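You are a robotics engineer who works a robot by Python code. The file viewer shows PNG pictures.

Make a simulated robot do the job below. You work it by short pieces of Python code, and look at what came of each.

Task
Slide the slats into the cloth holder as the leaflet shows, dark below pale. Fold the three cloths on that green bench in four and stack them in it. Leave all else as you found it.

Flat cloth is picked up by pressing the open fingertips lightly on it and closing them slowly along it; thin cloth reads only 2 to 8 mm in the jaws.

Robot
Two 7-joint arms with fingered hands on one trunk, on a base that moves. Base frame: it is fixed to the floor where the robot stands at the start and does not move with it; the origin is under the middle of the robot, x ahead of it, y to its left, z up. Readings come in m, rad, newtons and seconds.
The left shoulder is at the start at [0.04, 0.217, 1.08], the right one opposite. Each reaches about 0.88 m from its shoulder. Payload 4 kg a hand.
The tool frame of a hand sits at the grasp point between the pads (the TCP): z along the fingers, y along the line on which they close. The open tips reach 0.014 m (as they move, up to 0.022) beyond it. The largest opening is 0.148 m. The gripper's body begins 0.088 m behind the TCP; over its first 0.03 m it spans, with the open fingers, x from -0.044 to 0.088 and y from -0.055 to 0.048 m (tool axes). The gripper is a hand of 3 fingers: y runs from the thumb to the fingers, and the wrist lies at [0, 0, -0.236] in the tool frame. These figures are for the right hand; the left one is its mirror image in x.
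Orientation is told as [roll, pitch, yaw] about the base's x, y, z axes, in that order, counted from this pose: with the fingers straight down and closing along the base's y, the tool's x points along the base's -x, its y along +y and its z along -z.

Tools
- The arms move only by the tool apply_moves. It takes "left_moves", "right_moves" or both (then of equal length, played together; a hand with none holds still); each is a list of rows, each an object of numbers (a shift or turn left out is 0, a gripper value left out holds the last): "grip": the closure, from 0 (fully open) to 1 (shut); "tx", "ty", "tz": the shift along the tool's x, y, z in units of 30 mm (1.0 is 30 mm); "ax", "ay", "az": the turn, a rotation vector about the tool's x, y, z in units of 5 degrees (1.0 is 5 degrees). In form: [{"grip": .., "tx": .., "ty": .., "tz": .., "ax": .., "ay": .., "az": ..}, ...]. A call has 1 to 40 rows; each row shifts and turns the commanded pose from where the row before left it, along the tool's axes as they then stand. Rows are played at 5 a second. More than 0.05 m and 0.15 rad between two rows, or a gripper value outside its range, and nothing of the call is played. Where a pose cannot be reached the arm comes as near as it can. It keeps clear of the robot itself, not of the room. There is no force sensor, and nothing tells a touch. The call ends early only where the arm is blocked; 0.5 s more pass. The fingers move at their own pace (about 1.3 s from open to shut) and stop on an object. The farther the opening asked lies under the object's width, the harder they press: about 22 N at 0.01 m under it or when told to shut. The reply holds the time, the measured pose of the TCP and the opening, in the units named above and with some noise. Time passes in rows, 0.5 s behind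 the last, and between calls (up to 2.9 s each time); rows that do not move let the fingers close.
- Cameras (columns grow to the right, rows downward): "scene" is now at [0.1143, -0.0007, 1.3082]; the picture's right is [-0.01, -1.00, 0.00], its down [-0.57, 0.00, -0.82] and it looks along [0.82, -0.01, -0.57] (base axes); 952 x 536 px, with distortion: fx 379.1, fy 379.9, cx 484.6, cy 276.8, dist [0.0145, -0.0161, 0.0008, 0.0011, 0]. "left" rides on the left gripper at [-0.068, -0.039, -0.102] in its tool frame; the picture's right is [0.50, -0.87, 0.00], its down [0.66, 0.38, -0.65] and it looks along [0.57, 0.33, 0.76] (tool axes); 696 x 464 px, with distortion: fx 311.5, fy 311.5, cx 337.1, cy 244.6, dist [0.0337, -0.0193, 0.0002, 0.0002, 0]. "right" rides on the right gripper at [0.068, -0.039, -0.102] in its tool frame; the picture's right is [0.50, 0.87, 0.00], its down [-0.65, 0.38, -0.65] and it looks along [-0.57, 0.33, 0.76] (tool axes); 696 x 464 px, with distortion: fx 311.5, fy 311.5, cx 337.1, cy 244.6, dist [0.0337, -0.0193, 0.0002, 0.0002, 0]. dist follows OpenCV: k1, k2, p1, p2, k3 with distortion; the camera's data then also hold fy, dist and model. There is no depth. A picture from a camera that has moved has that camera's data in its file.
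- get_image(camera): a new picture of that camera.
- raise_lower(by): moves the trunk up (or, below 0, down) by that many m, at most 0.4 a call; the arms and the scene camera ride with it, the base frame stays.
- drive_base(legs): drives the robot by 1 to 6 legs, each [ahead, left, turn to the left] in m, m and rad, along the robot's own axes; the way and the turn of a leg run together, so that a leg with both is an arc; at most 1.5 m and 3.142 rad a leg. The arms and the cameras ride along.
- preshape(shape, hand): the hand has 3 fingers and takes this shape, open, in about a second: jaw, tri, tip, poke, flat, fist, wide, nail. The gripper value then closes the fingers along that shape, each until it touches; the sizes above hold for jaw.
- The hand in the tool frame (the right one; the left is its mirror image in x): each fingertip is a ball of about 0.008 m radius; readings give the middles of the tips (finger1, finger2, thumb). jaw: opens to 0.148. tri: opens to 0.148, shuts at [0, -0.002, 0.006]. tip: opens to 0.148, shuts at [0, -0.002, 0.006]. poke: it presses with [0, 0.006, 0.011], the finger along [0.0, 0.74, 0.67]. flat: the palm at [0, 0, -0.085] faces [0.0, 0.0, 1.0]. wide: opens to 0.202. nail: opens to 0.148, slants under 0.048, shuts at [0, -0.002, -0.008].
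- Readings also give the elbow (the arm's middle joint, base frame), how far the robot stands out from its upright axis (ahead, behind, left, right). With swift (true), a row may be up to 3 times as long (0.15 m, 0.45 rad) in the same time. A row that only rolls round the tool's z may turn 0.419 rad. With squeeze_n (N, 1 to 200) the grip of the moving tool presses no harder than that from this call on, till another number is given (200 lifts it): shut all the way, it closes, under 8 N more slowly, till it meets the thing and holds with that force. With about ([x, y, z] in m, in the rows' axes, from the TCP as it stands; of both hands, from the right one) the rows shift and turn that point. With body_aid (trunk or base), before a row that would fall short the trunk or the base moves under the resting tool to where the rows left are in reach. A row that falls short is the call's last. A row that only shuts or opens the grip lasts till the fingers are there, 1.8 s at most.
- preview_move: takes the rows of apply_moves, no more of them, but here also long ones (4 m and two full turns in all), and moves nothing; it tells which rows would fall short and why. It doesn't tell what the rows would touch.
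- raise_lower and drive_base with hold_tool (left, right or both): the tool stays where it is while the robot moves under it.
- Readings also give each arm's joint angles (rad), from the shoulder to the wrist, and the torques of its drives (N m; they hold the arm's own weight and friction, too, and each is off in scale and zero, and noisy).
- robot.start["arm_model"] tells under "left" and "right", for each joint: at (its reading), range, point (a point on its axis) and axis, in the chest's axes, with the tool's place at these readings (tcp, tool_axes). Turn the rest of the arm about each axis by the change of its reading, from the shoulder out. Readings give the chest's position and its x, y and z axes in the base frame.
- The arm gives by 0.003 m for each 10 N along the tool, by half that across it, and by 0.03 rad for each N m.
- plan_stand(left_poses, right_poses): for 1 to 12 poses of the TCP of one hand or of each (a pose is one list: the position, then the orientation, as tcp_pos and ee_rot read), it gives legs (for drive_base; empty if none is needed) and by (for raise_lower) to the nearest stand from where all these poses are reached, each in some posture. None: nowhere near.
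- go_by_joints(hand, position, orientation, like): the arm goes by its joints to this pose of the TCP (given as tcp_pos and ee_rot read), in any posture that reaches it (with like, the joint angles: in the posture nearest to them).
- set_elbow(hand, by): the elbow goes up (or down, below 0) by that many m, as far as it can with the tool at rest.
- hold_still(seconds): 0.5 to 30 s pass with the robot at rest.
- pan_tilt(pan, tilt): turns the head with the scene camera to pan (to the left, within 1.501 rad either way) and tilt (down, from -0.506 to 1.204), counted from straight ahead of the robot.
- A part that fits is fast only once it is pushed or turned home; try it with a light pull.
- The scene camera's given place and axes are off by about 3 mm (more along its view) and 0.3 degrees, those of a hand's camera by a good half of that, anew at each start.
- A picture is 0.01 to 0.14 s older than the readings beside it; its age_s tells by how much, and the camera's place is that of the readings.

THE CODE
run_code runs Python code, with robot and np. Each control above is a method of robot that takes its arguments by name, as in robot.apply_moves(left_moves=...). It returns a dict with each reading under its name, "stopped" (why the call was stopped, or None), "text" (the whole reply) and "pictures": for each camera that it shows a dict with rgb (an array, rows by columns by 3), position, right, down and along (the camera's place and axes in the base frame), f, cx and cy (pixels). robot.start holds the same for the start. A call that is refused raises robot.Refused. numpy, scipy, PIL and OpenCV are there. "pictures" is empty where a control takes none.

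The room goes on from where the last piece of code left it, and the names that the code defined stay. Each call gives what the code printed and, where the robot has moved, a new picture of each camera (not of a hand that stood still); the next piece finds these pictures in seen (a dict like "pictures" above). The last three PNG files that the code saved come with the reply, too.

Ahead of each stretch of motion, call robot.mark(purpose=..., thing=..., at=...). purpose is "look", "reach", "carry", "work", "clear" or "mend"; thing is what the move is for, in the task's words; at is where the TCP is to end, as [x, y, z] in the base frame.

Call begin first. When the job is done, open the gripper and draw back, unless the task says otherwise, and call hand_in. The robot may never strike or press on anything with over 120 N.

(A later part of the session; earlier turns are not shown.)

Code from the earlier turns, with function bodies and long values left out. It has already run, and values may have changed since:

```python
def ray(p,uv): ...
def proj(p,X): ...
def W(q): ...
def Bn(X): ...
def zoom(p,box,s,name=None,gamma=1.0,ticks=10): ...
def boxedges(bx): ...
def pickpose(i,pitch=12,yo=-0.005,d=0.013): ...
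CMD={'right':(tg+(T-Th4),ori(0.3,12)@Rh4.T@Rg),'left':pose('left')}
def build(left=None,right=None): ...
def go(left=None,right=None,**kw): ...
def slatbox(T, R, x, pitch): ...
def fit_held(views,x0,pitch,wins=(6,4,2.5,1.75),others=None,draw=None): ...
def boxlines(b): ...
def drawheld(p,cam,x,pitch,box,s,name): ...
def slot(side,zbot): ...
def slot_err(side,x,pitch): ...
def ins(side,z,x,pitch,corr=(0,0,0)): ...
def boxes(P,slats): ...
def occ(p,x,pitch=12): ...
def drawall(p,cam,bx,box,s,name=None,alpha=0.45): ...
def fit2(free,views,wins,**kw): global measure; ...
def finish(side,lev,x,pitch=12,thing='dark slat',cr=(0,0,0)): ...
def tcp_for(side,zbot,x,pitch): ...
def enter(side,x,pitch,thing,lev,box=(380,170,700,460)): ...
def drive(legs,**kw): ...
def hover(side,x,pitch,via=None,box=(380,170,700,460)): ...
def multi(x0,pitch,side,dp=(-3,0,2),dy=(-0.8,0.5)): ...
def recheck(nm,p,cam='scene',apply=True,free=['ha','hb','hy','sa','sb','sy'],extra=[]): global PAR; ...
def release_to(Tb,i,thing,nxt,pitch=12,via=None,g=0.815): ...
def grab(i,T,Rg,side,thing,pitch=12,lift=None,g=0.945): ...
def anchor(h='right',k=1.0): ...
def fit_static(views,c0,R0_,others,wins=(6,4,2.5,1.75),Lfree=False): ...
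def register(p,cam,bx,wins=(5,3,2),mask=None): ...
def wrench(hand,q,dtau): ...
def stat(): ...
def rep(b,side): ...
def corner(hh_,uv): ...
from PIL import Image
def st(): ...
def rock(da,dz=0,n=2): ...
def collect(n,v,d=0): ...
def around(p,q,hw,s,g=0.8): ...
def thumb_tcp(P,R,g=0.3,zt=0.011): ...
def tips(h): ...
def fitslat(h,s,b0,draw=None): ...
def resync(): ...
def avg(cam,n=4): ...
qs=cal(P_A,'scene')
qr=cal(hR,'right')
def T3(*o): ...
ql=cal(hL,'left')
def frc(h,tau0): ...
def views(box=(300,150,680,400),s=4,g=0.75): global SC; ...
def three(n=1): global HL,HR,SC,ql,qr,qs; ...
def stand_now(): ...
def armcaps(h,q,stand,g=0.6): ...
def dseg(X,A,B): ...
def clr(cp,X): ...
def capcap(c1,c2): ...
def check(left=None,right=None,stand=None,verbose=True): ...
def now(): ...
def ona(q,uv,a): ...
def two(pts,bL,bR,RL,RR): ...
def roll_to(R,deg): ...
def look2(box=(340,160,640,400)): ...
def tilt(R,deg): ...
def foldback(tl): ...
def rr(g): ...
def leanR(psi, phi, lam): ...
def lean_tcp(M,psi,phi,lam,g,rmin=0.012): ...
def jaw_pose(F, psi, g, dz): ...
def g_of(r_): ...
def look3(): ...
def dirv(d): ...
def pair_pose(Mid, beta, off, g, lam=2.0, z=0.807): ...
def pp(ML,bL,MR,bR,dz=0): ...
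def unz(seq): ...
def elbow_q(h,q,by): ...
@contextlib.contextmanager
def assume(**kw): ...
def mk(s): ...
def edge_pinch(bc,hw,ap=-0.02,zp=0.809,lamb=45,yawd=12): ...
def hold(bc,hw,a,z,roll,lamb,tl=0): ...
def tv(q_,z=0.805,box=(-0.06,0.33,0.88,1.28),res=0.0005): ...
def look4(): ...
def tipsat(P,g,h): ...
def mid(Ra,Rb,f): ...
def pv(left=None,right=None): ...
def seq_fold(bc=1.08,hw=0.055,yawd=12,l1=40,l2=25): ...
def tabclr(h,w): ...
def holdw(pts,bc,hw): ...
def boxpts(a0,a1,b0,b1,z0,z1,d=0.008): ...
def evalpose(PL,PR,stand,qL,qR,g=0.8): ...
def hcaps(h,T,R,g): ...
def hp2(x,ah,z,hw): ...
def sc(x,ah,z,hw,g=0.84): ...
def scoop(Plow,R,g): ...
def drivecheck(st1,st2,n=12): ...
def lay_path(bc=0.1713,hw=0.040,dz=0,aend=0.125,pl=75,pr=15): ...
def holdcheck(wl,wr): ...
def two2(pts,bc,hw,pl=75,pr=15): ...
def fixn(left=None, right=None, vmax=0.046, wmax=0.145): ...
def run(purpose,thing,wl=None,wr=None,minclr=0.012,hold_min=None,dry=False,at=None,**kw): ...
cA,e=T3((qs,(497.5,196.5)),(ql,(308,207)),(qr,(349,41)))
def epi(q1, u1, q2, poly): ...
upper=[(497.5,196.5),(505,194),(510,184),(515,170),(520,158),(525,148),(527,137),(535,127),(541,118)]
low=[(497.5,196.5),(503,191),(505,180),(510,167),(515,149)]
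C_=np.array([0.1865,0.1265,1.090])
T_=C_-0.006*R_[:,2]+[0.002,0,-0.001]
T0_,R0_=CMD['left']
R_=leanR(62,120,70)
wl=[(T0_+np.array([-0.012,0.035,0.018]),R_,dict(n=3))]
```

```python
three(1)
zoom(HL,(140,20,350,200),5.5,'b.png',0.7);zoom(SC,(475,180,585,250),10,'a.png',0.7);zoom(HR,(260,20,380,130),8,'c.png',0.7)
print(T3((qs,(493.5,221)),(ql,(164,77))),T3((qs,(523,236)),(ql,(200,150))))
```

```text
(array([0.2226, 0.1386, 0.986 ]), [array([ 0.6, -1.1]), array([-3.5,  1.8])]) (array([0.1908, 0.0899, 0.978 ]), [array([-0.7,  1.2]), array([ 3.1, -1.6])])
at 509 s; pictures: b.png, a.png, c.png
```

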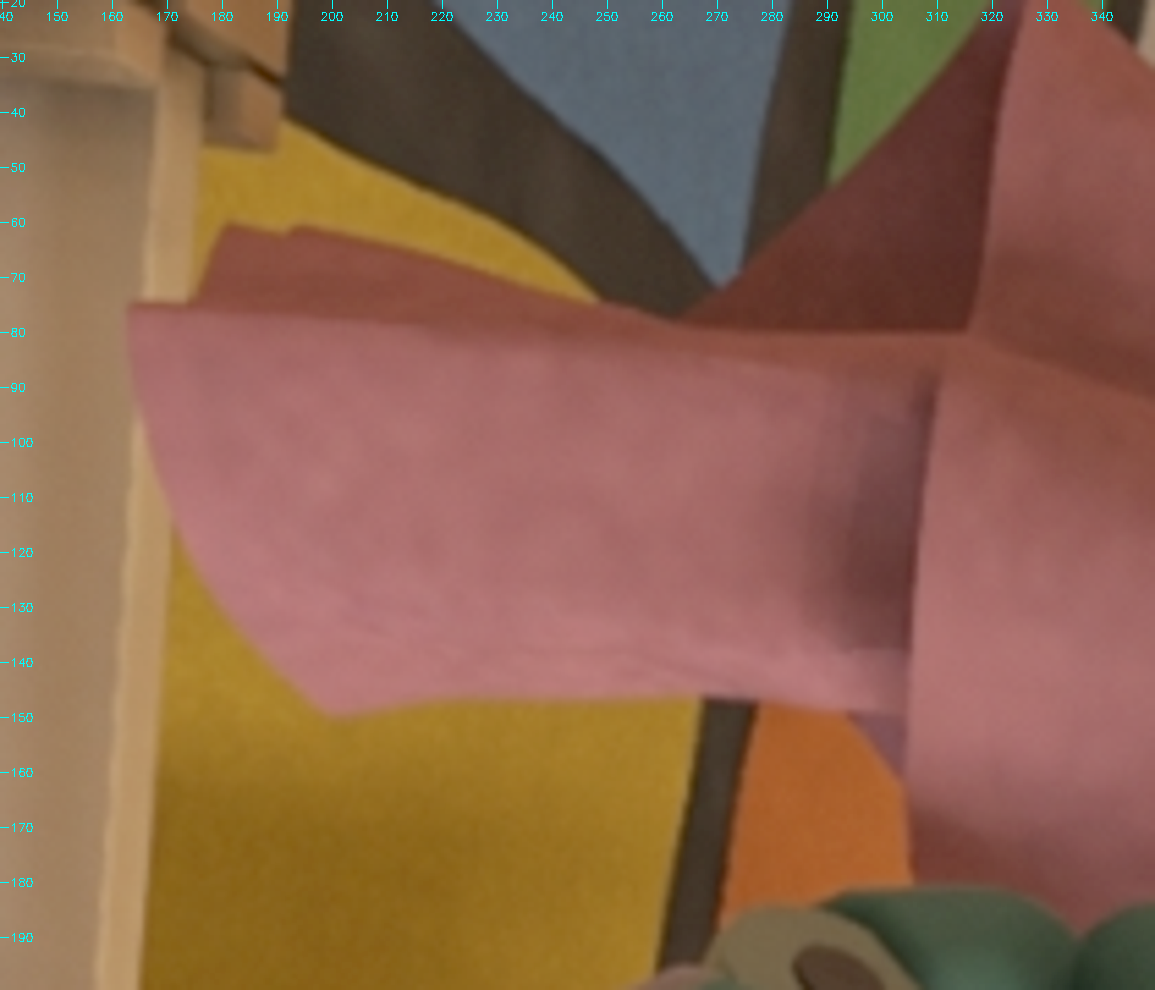

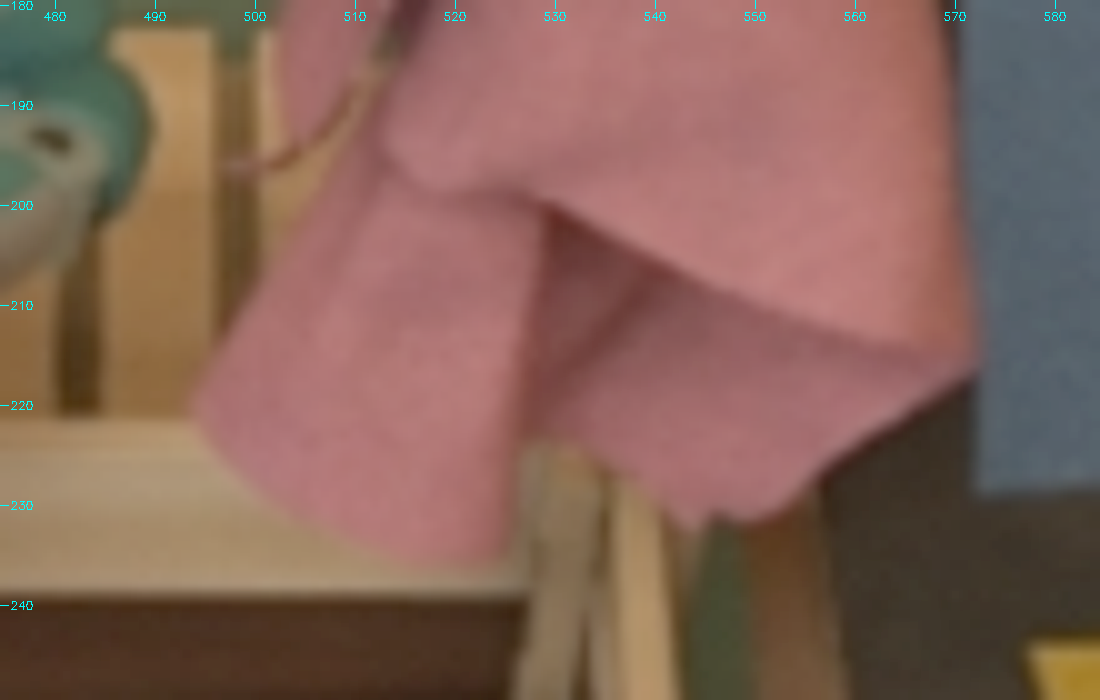

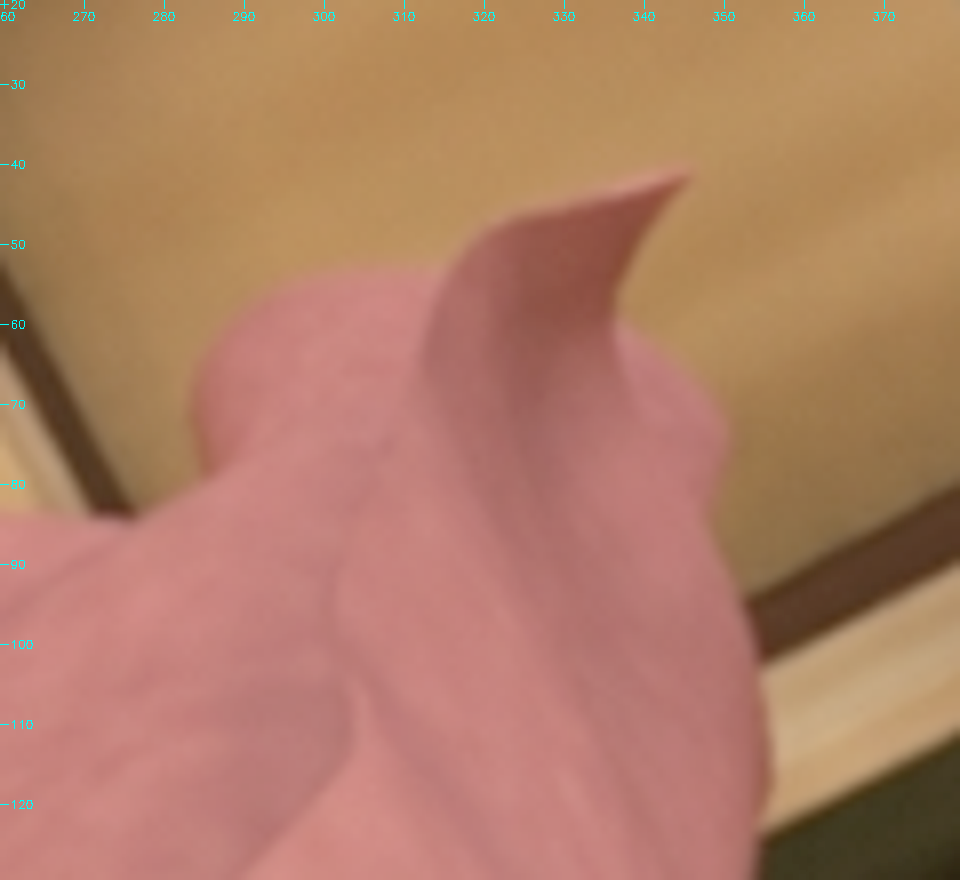

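```python
for s_ in[(544,233),(550,231.5)]:
    for l_ in[(181,60.5),(194,61)]: print(s_,l_,T3((qs,s_),(ql,l_)))
print('far lobe',epi(ql,(327,13),qs,[(500,100),(600,100),(600,200),(500,200),(500,150),(600,150)]))
print('right lobe',T3((qs,(572,216)),(qr,(201,103))))
```

```text
(544, 233) (181, 60.5) (array([0.2625, 0.0385, 0.9047]), [array([-0.2,  0.3]), array([ 0.7, -0.4])])
(544, 233) (194, 61) (array([0.261 , 0.0377, 0.9131]), [array([ 0.8, -1.9]), array([-3.9,  2.3])])
(550, 231.5) (181, 60.5) (array([0.2678, 0.027 , 0.8979]), [array([-1. ,  2.1]), array([ 4.4, -2.2])])
(550, 231.5) (194, 61) (array([0.2665, 0.0261, 0.9063]), [array([ 0.1, -0.2]), array([-0.4,  0.2])])
far lobe (array([0.2646, 0.1308, 1.0736]), np.float64(0.5))
right lobe (array([0.1788, 0.0217, 1.0438]), [array([-2. ,  0.5]), array([-3.4,  2.4])])
at 509 s; pictures: none, as the robot has not moved
```

```python
wr=[(np.array([0.19,0.08,1.28]),leanR(-25,270,12),dict(n=4)),(np.array([0.13,0.06,1.37]),leanR(95,270,22),dict(n=15))]
R_=leanR(45,105,78)
wl=[(np.array([0.14,0.24,1.12]),None,dict(n=4,g=0.6)),(np.array([0.11,0.22,1.10]),R_,dict(n=8))]
run('mend','pink cloth',wl,wr)
```

```text
19 rows; min {'L-tote': (0.623, 12), 'L-leaf': (0.037, 18), 'R-leaf': (0.282, 0), 'R-tote': (1.174, 0), 'L-R': (0.105, 0), 'ikL': (-0.0, 3), 'ikR': (-0.0, 3), 'jmL': (0.261, 3), 'jmR': (0.229, 0)} q [ 0.79  1.   -1.03  2.11 -1.24  0.51 -0.5 ] [ 2.11  0.55 -1.42  1.49 -1.63  2.06  0.37]
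left [0.1062 0.2216 1.1004] [-76.63  29.31  21.45] gap 0.0597 q [ 0.78  1.02 -1.04  2.13 -1.22  0.49 -0.51]
   err mm [-3.8  1.6  0.4] deg [-0.35 -0.11 -0.19]
right [0.1287 0.0585 1.371 ] [ -2.42 -21.93  95.9 ] gap 0.0158 q [ 2.12  0.56 -1.41  1.51 -1.62  2.05  0.37]
   err mm [-1.3 -1.5  1. ] deg [ 0.06 -0.37  0.36]
at 518 s; pictures: scene, right, left
```

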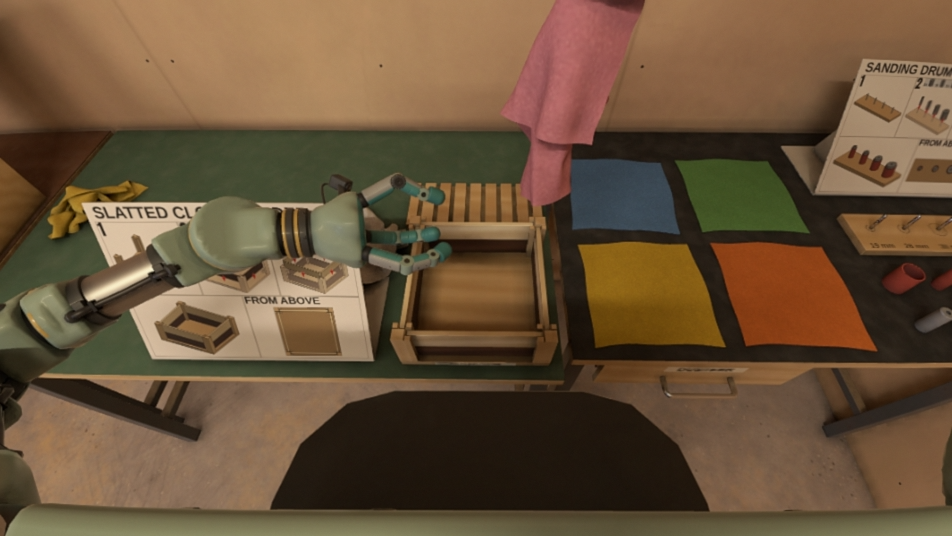

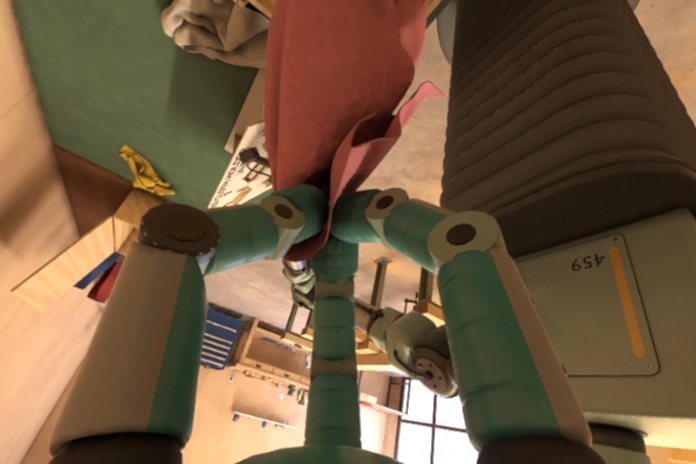

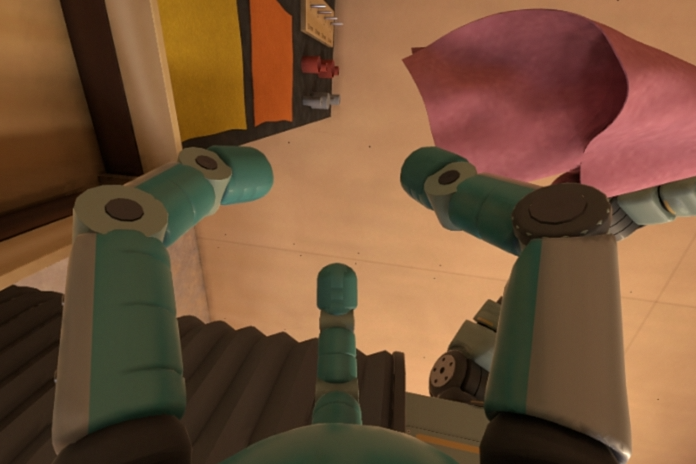

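```python
three(1);zoom(SC,(420,0,700,300),3.5,'a.png',0.8);zoom(HL,(130,0,560,300),3,'b.png',0.8);zoom(HR,(150,0,500,260),3,'c.png',0.8);
```

```text
at 518 s; pictures: a.png, b.png, c.png
```

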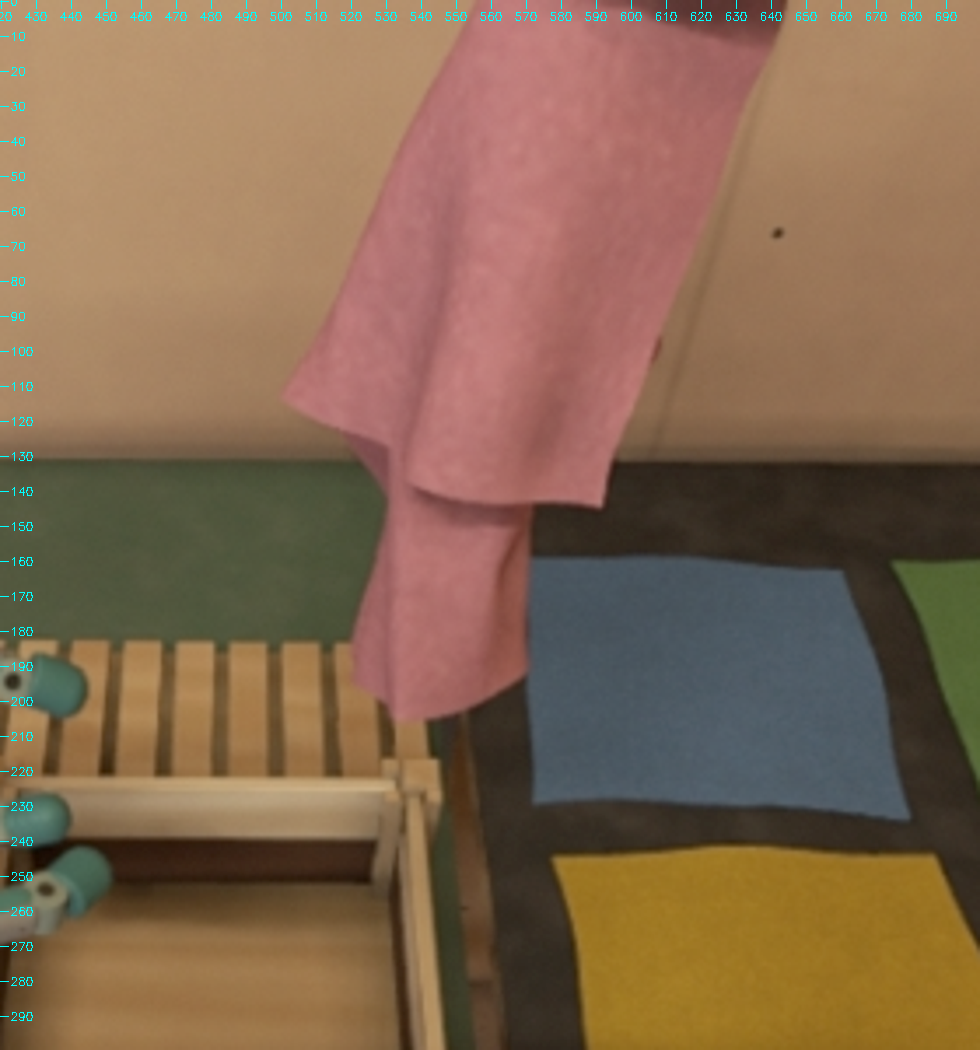

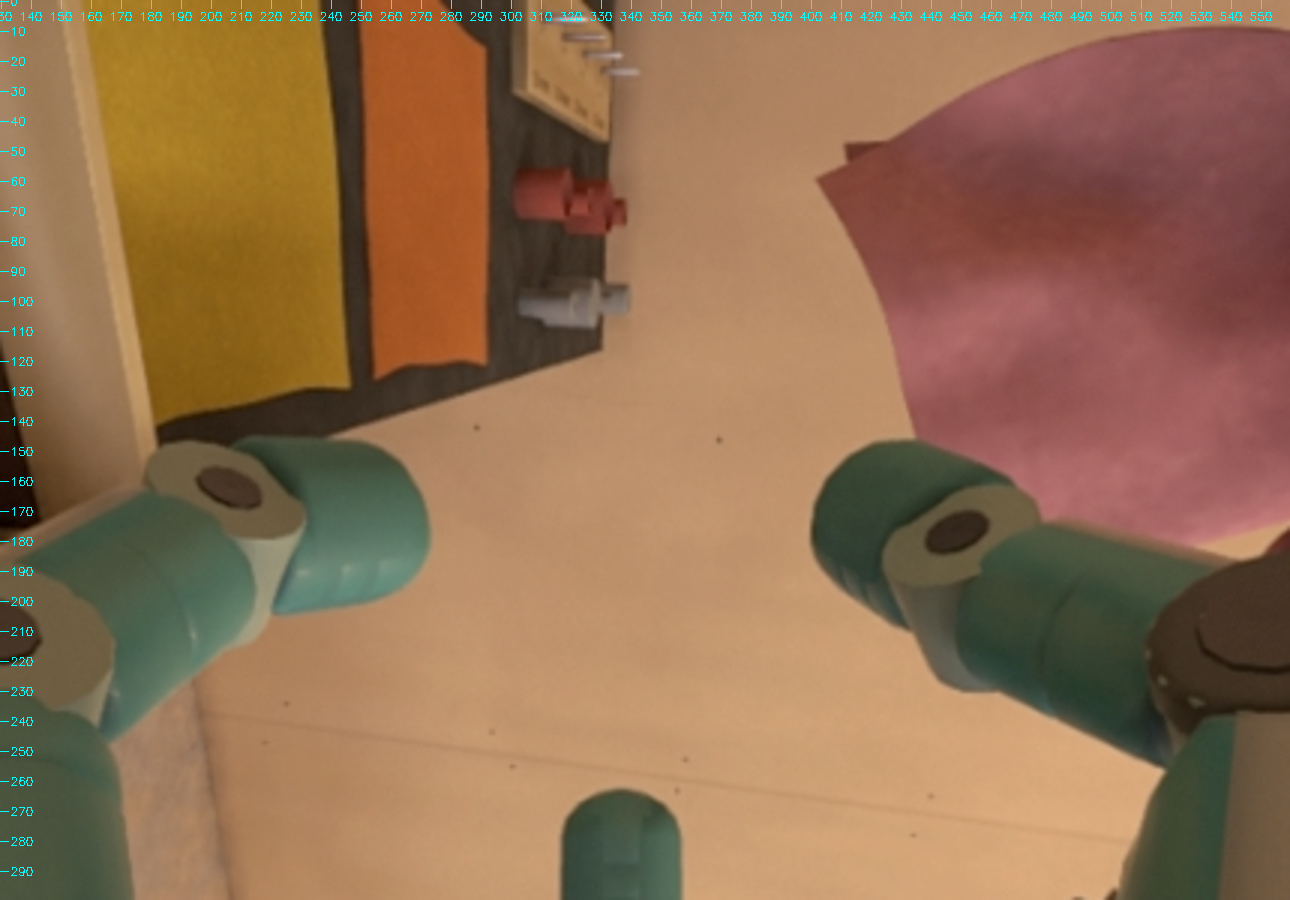

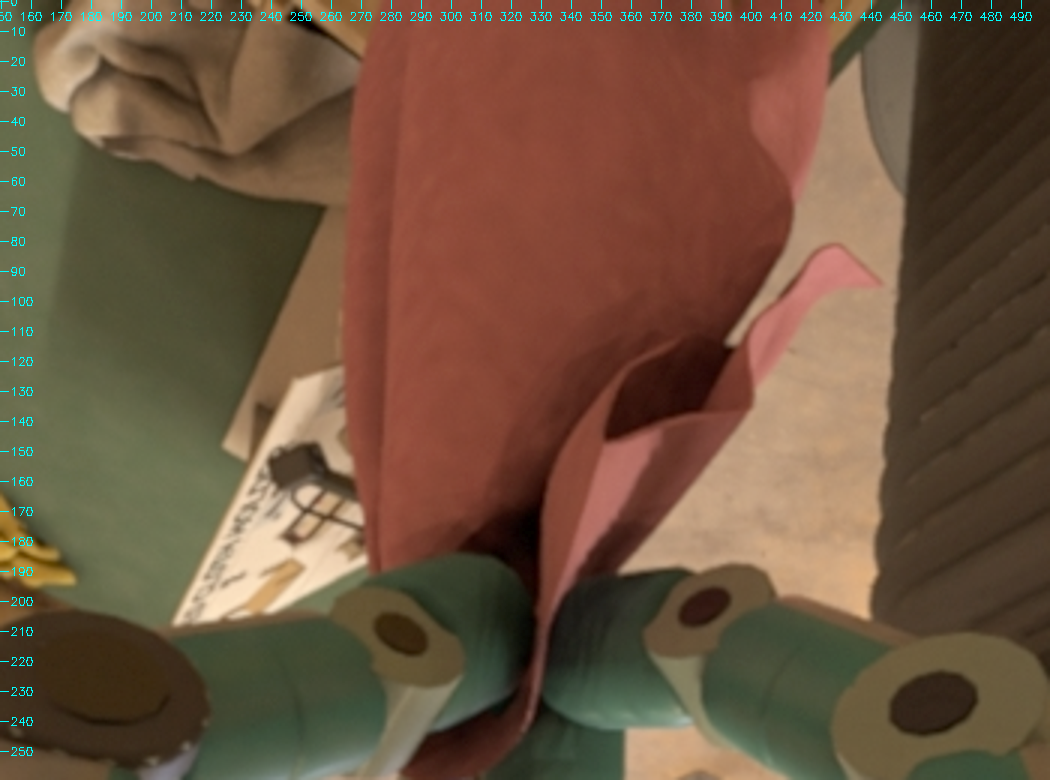

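```python
sil=[(531,140),(528,160),(523,175),(520.5,187),(521,193),(533,205.5),(545,205),(558,199),(570,190),(572,145)]
def epiline(q1,u1,q2,ts=(0.2,0.25,0.3,0.35)):
    o=np.array(q1['position']);d=ray(q1,np.array(u1,float));d=d/np.linalg.norm(d)
    for t in ts: print('  ',u1,t,Bn(o+t*d).round(3),proj(q2,o+t*d).round(1))
epiline(ql,(402,59),qs,(0.22,0.24,0.26,0.28,0.3,0.32));epiline(ql,(411.5,47.5),qs,(0.24,0.26,0.28,0.3,0.32))
epiline(ql,(425,100),qs,(0.22,0.24,0.26,0.28));epiline(ql,(435,143),qs,(0.22,0.24,0.26,0.28));epiline(ql,(470,22),qs,(0.24,0.26,0.28,0.3))
zoom(SC,(500,120,600,220),10,'a.png',0.8);zoom(HL,(380,0,696,220),4,'b.png',0.8);
```

```text
(402, 59) 0.22 [0.174 0.119 1.116] [509.9 183.1]
   (402, 59) 0.24 [0.176 0.099 1.115] [524.1 182.7]
   (402, 59) 0.26 [0.177 0.079 1.115] [538.2 182.3]
   (402, 59) 0.28 [0.179 0.059 1.114] [552.3 181.8]
   (402, 59) 0.3 [0.181 0.039 1.114] [566.4 181.4]
   (402, 59) 0.32 [0.182 0.019 1.113] [580.4 181. ]
   (411.5, 47.5) 0.24 [0.182 0.1   1.12 ] [523.8 176.8]
   (411.5, 47.5) 0.26 [0.184 0.08  1.12 ] [538.  175.9]
   (411.5, 47.5) 0.28 [0.186 0.06  1.12 ] [552.1 175. ]
   (411.5, 47.5) 0.3 [0.188 0.04  1.12 ] [566.1 174.1]
   (411.5, 47.5) 0.32 [0.191 0.02  1.12 ] [580.1 173.2]
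   (425, 100) 0.22 [0.153 0.118 1.133] [511.2 184.3]
   (425, 100) 0.24 [0.153 0.098 1.134] [526.4 184. ]
   (425, 100) 0.26 [0.152 0.079 1.135] [541.6 183.6]
   (425, 100) 0.28 [0.152 0.059 1.136] [556.8 183.3]
   (435, 143) 0.22 [0.129 0.121 1.143] [510.1 191.3]
   (435, 143) 0.24 [0.126 0.101 1.145] [525.9 191.7]
   (435, 143) 0.26 [0.124 0.081 1.147] [541.9 192.1]
   (435, 143) 0.28 [0.121 0.062 1.149] [558.2 192.4]
   (470, 22) 0.24 [0.195 0.103 1.152] [522.6 151.8]
   (470, 22) 0.26 [0.198 0.084 1.155] [537.2 148.8]
   (470, 22) 0.28 [0.202 0.064 1.157] [551.9 145.8]
   (470, 22) 0.3 [0.205 0.045 1.16 ] [566.6 142.7]
at 518 s; pictures: a.png, b.png
```

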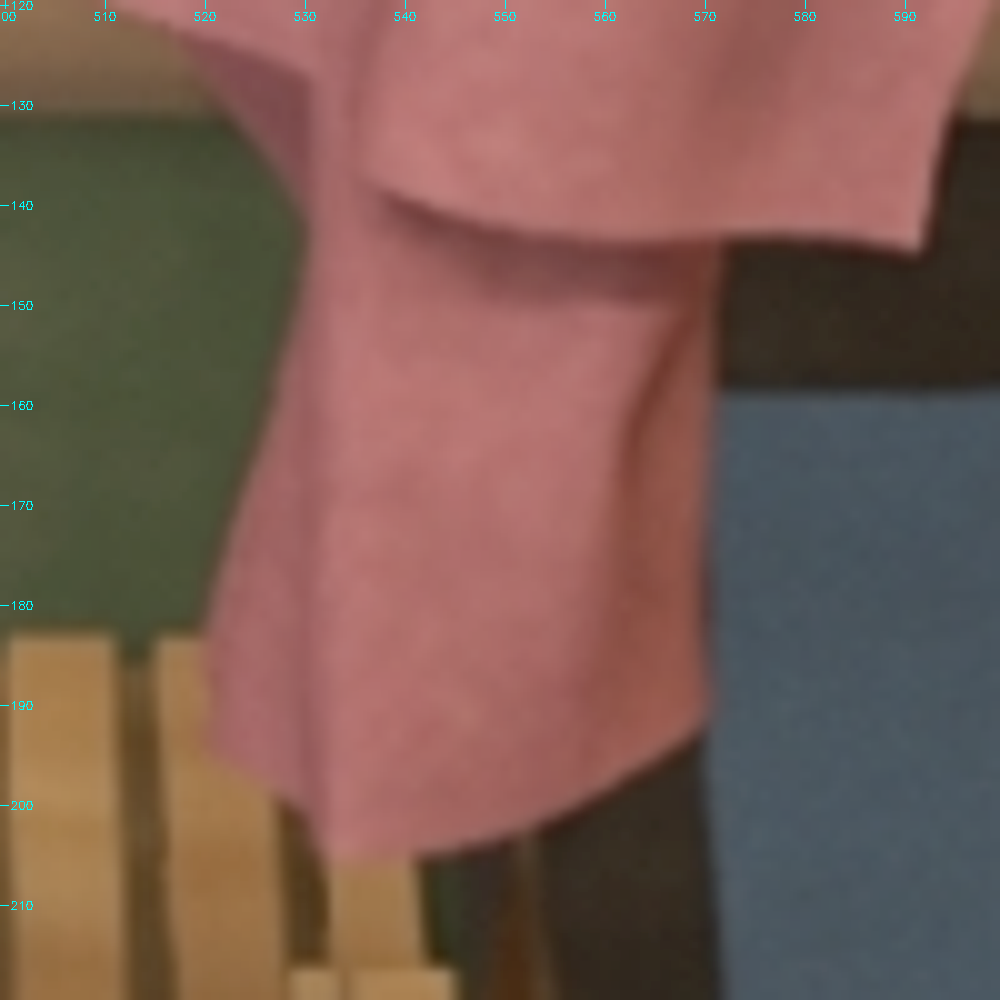

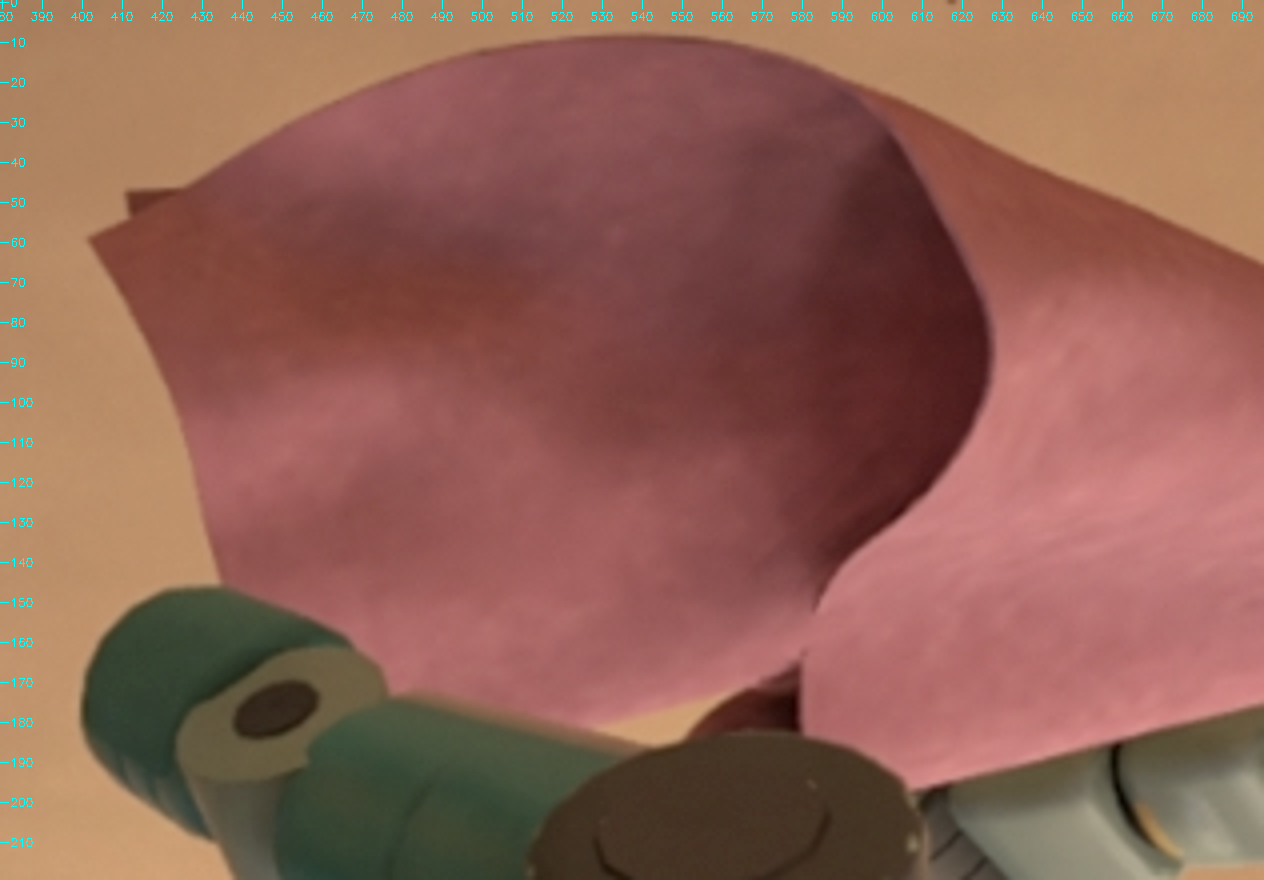

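```python
wr=[(np.array([0.13,0.06,1.37]),leanR(200,270,15),dict(n=13))]
run('mend','pink cloth',None,wr)
```

```text
13 rows; min {'L-tote': (0.626, 0), 'L-leaf': (0.044, 0), 'R-leaf': (0.403, 8), 'R-tote': (1.224, 12), 'L-R': (0.248, 11), 'ikL': (0.0, 0), 'ikR': (-0.0, 5), 'jmL': (0.382, 0), 'jmR': (0.741, 9)} q [ 0.78  1.02 -1.04  2.13 -1.22  0.49 -0.51] [ 2.19  0.48 -1.54  1.44 -1.64  2.11 -1.53]
right [0.1291 0.0583 1.37  ] [ -13.96    5.49 -160.39] gap 0.0158 q [ 2.2   0.5  -1.53  1.47 -1.64  2.11 -1.52]
   err mm [-0.9 -1.7  0. ] deg [-0.02 -0.45  0.23]
at 523 s; pictures: scene, right
```

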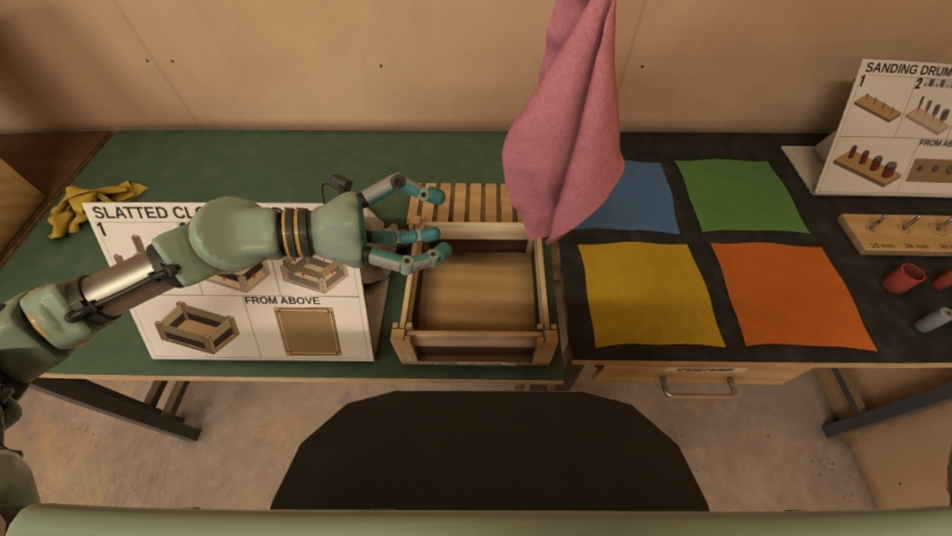

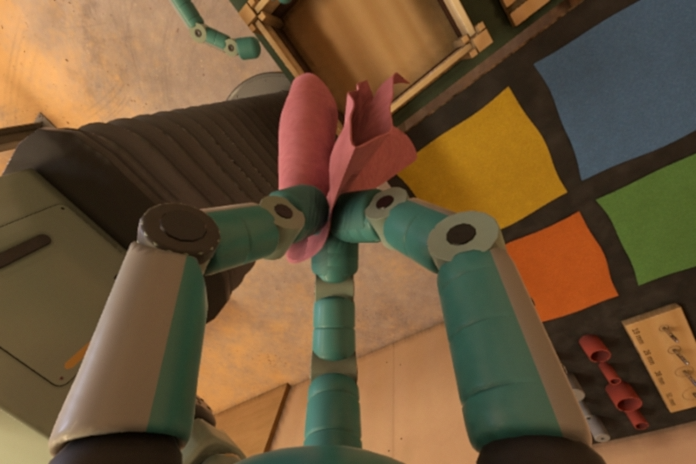

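```python
three(1);zoom(SC,(460,20,660,240),4.5,'a.png',0.8);zoom(HL,(300,0,696,280),3,'b.png',0.8);
```

```text
at 523 s; pictures: a.png, b.png
```

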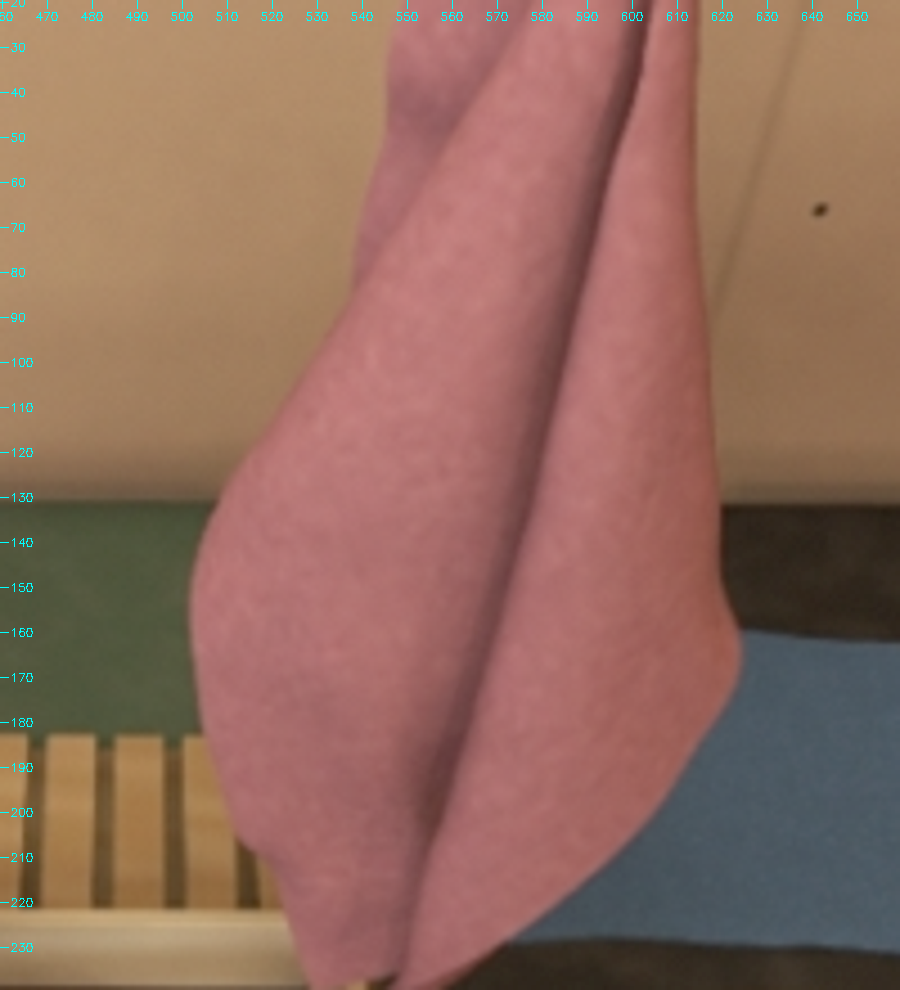

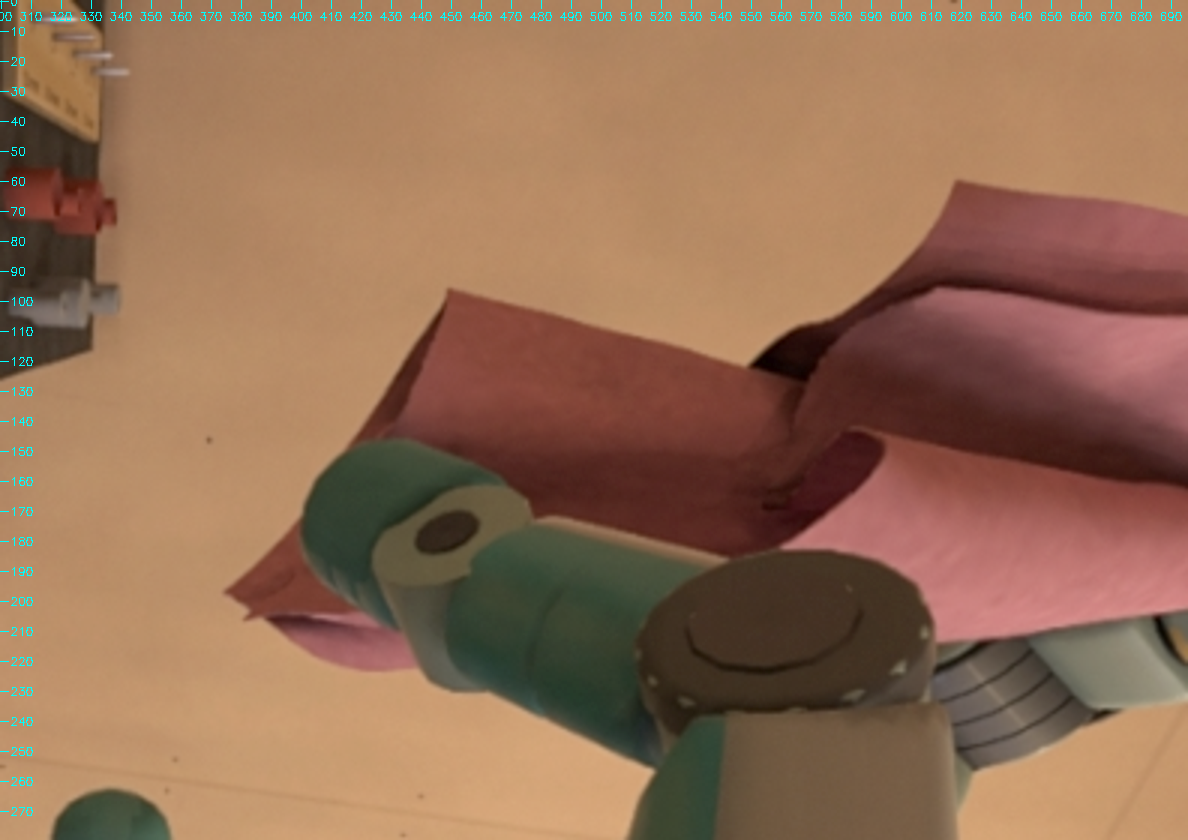

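```python
zoom(SC,(495,170,615,260),10,'a.png',0.8);zoom(HL,(360,130,480,240),8,'b.png',0.8)
for s_ in[(529,241),(548,245)]:
    for l_ in[(374,197),(381,206)]: print(s_,l_,T3((qs,s_),(ql,l_)))
epiline(ql,(400,173),qs,(0.22,0.24,0.26,0.28,0.3));epiline(ql,(449,96),qs,(0.22,0.24,0.26,0.28,0.3));epiline(ql,(420,221),qs,(0.22,0.24,0.26,0.28,0.3));epiline(ql,(420,204),qs,(0.22,0.24,0.26,0.28,0.3))
```

```text
(529, 241) (374, 197) (array([0.0801, 0.0954, 1.106 ]), [array([ 0.3, -1. ]), array([-1.2,  1.2])])
(529, 241) (381, 206) (array([0.074 , 0.0965, 1.1127]), [array([ 0.2, -0.6]), array([-0.8,  0.7])])
(548, 245) (374, 197) (array([0.0735, 0.0718, 1.1052]), [array([ 0.1, -0.3]), array([-0.4,  0.3])])
(548, 245) (381, 206) (array([0.067 , 0.0734, 1.1126]), [array([-0. ,  0.1]), array([ 0.1, -0.1])])
   (400, 173) 0.22 [0.108 0.124 1.124] [507.7 213.6]
   (400, 173) 0.24 [0.104 0.104 1.124] [523.  216.2]
   (400, 173) 0.26 [0.1   0.084 1.125] [538.6 218.8]
   (400, 173) 0.28 [0.095 0.065 1.125] [554.4 221.4]
   (400, 173) 0.3 [0.091 0.045 1.125] [570.3 224. ]
   (449, 96) 0.22 [0.156 0.12  1.146] [510.9 174.8]
   (449, 96) 0.24 [0.156 0.1   1.149] [526.3 173.6]
   (449, 96) 0.26 [0.156 0.08  1.151] [541.8 172.3]
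   (449, 96) 0.28 [0.156 0.06  1.153] [557.5 171.1]
   (449, 96) 0.3 [0.156 0.04  1.156] [573.4 169.8]
   (420, 221) 0.22 [0.079 0.133 1.142] [500.9 221.1]
   (420, 221) 0.24 [0.073 0.114 1.144] [516.7 224.6]
   (420, 221) 0.26 [0.066 0.096 1.145] [532.9 228.2]
   (420, 221) 0.28 [0.059 0.077 1.147] [549.5 231.9]
   (420, 221) 0.3 [0.052 0.058 1.149] [566.6 235.7]
   (420, 204) 0.22 [0.09  0.129 1.14 ] [503.9 215.5]
   (420, 204) 0.24 [0.084 0.11  1.142] [519.7 218.4]
   (420, 204) 0.26 [0.078 0.091 1.144] [535.9 221.3]
   (420, 204) 0.28 [0.072 0.072 1.145] [552.5 224.3]
   (420, 204) 0.3 [0.066 0.053 1.147] [569.4 227.4]
at 523 s; pictures: a.png, b.png
```

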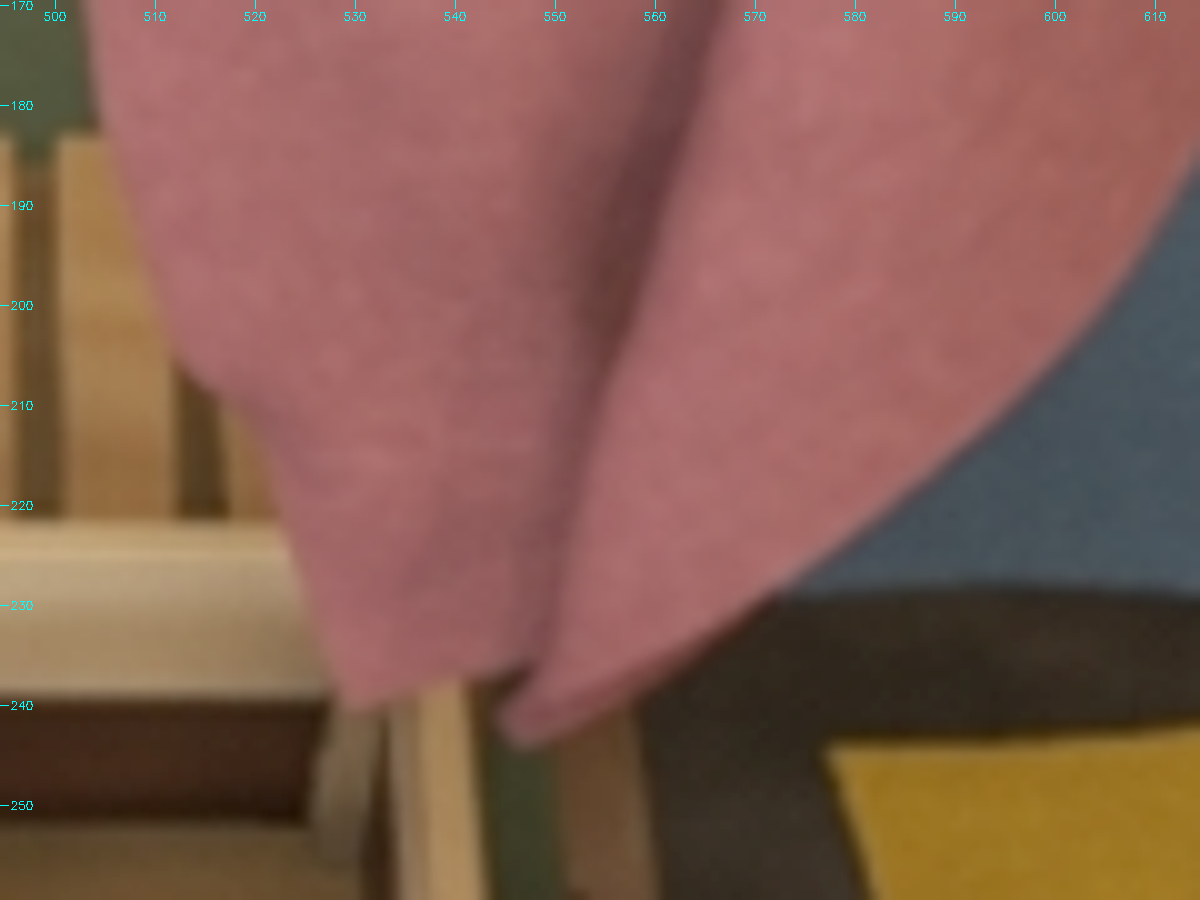

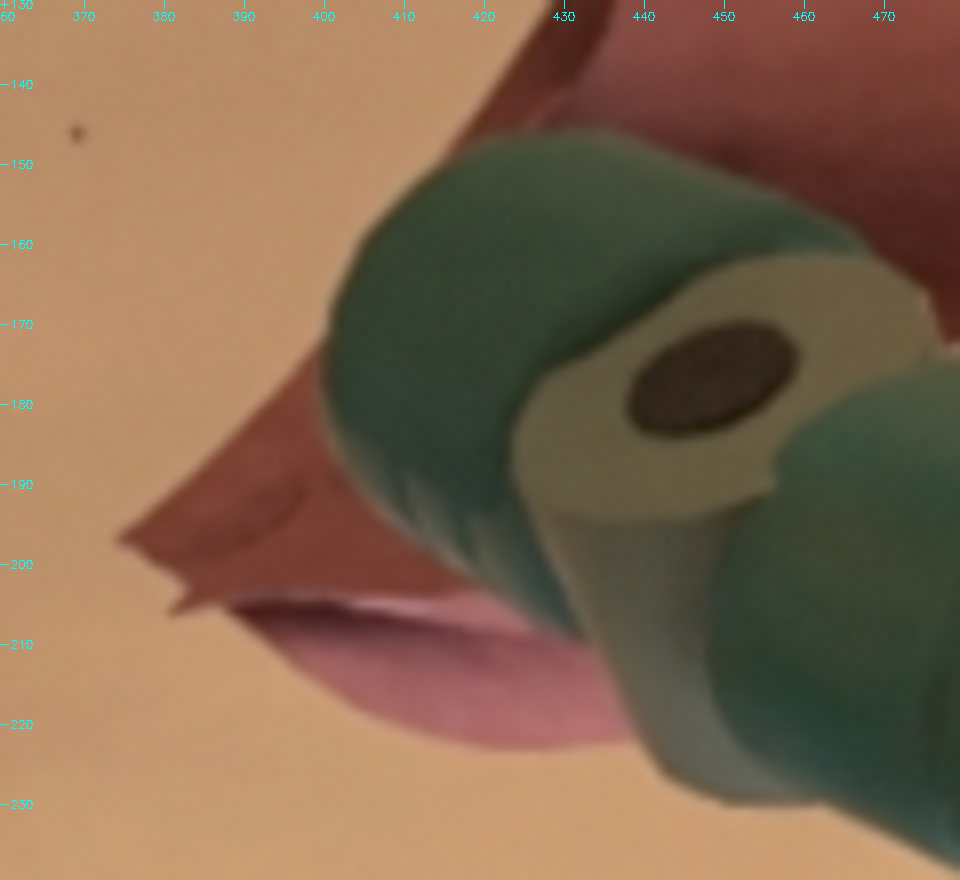

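```python
R_=leanR(100,98,82)
wl=[(np.array([0.06,0.15,1.105]),R_,dict(n=7,g=0.62))]
run('mend','pink cloth',wl,None);Image.fromarray(HL['rgb']).resize((1392,928),Image.BICUBIC).save('b.png');zoom(SC,(460,120,640,290),6,'a.png',0.8)
for X in([0.0735,0.0718,1.1052],[0.067,0.0734,1.1126],[0.0801,0.0954,1.106]): print(proj(ql,W(X)))
```

```text
8 rows; min {'L-tote': (0.627, 0), 'L-leaf': (0.026, 1), 'R-leaf': (0.41, 0), 'R-tote': (1.23, 0), 'L-R': (0.231, 7), 'ikL': (-0.0, 7), 'ikR': (0.0, 0), 'jmL': (0.317, 7), 'jmR': (0.752, 0)} q [ 0.96  0.91 -1.34  2.2  -1.12  0.29  0.56] [ 2.2   0.5  -1.53  1.47 -1.64  2.11 -1.52]
left [0.0572 0.1505 1.1034] [ 13.69  81.65 111.73] gap 0.0569 q [ 0.98  0.92 -1.36  2.22 -1.16  0.26  0.6 ]
   err mm [-2.8  0.5 -1.6] deg [ 0.11  0.   -0.1 ]
[354.4054 160.1072]
[350.6045 176.0617]
[370.1272 166.9669]
at 526 s; pictures: scene, left, b.png, a.png
```

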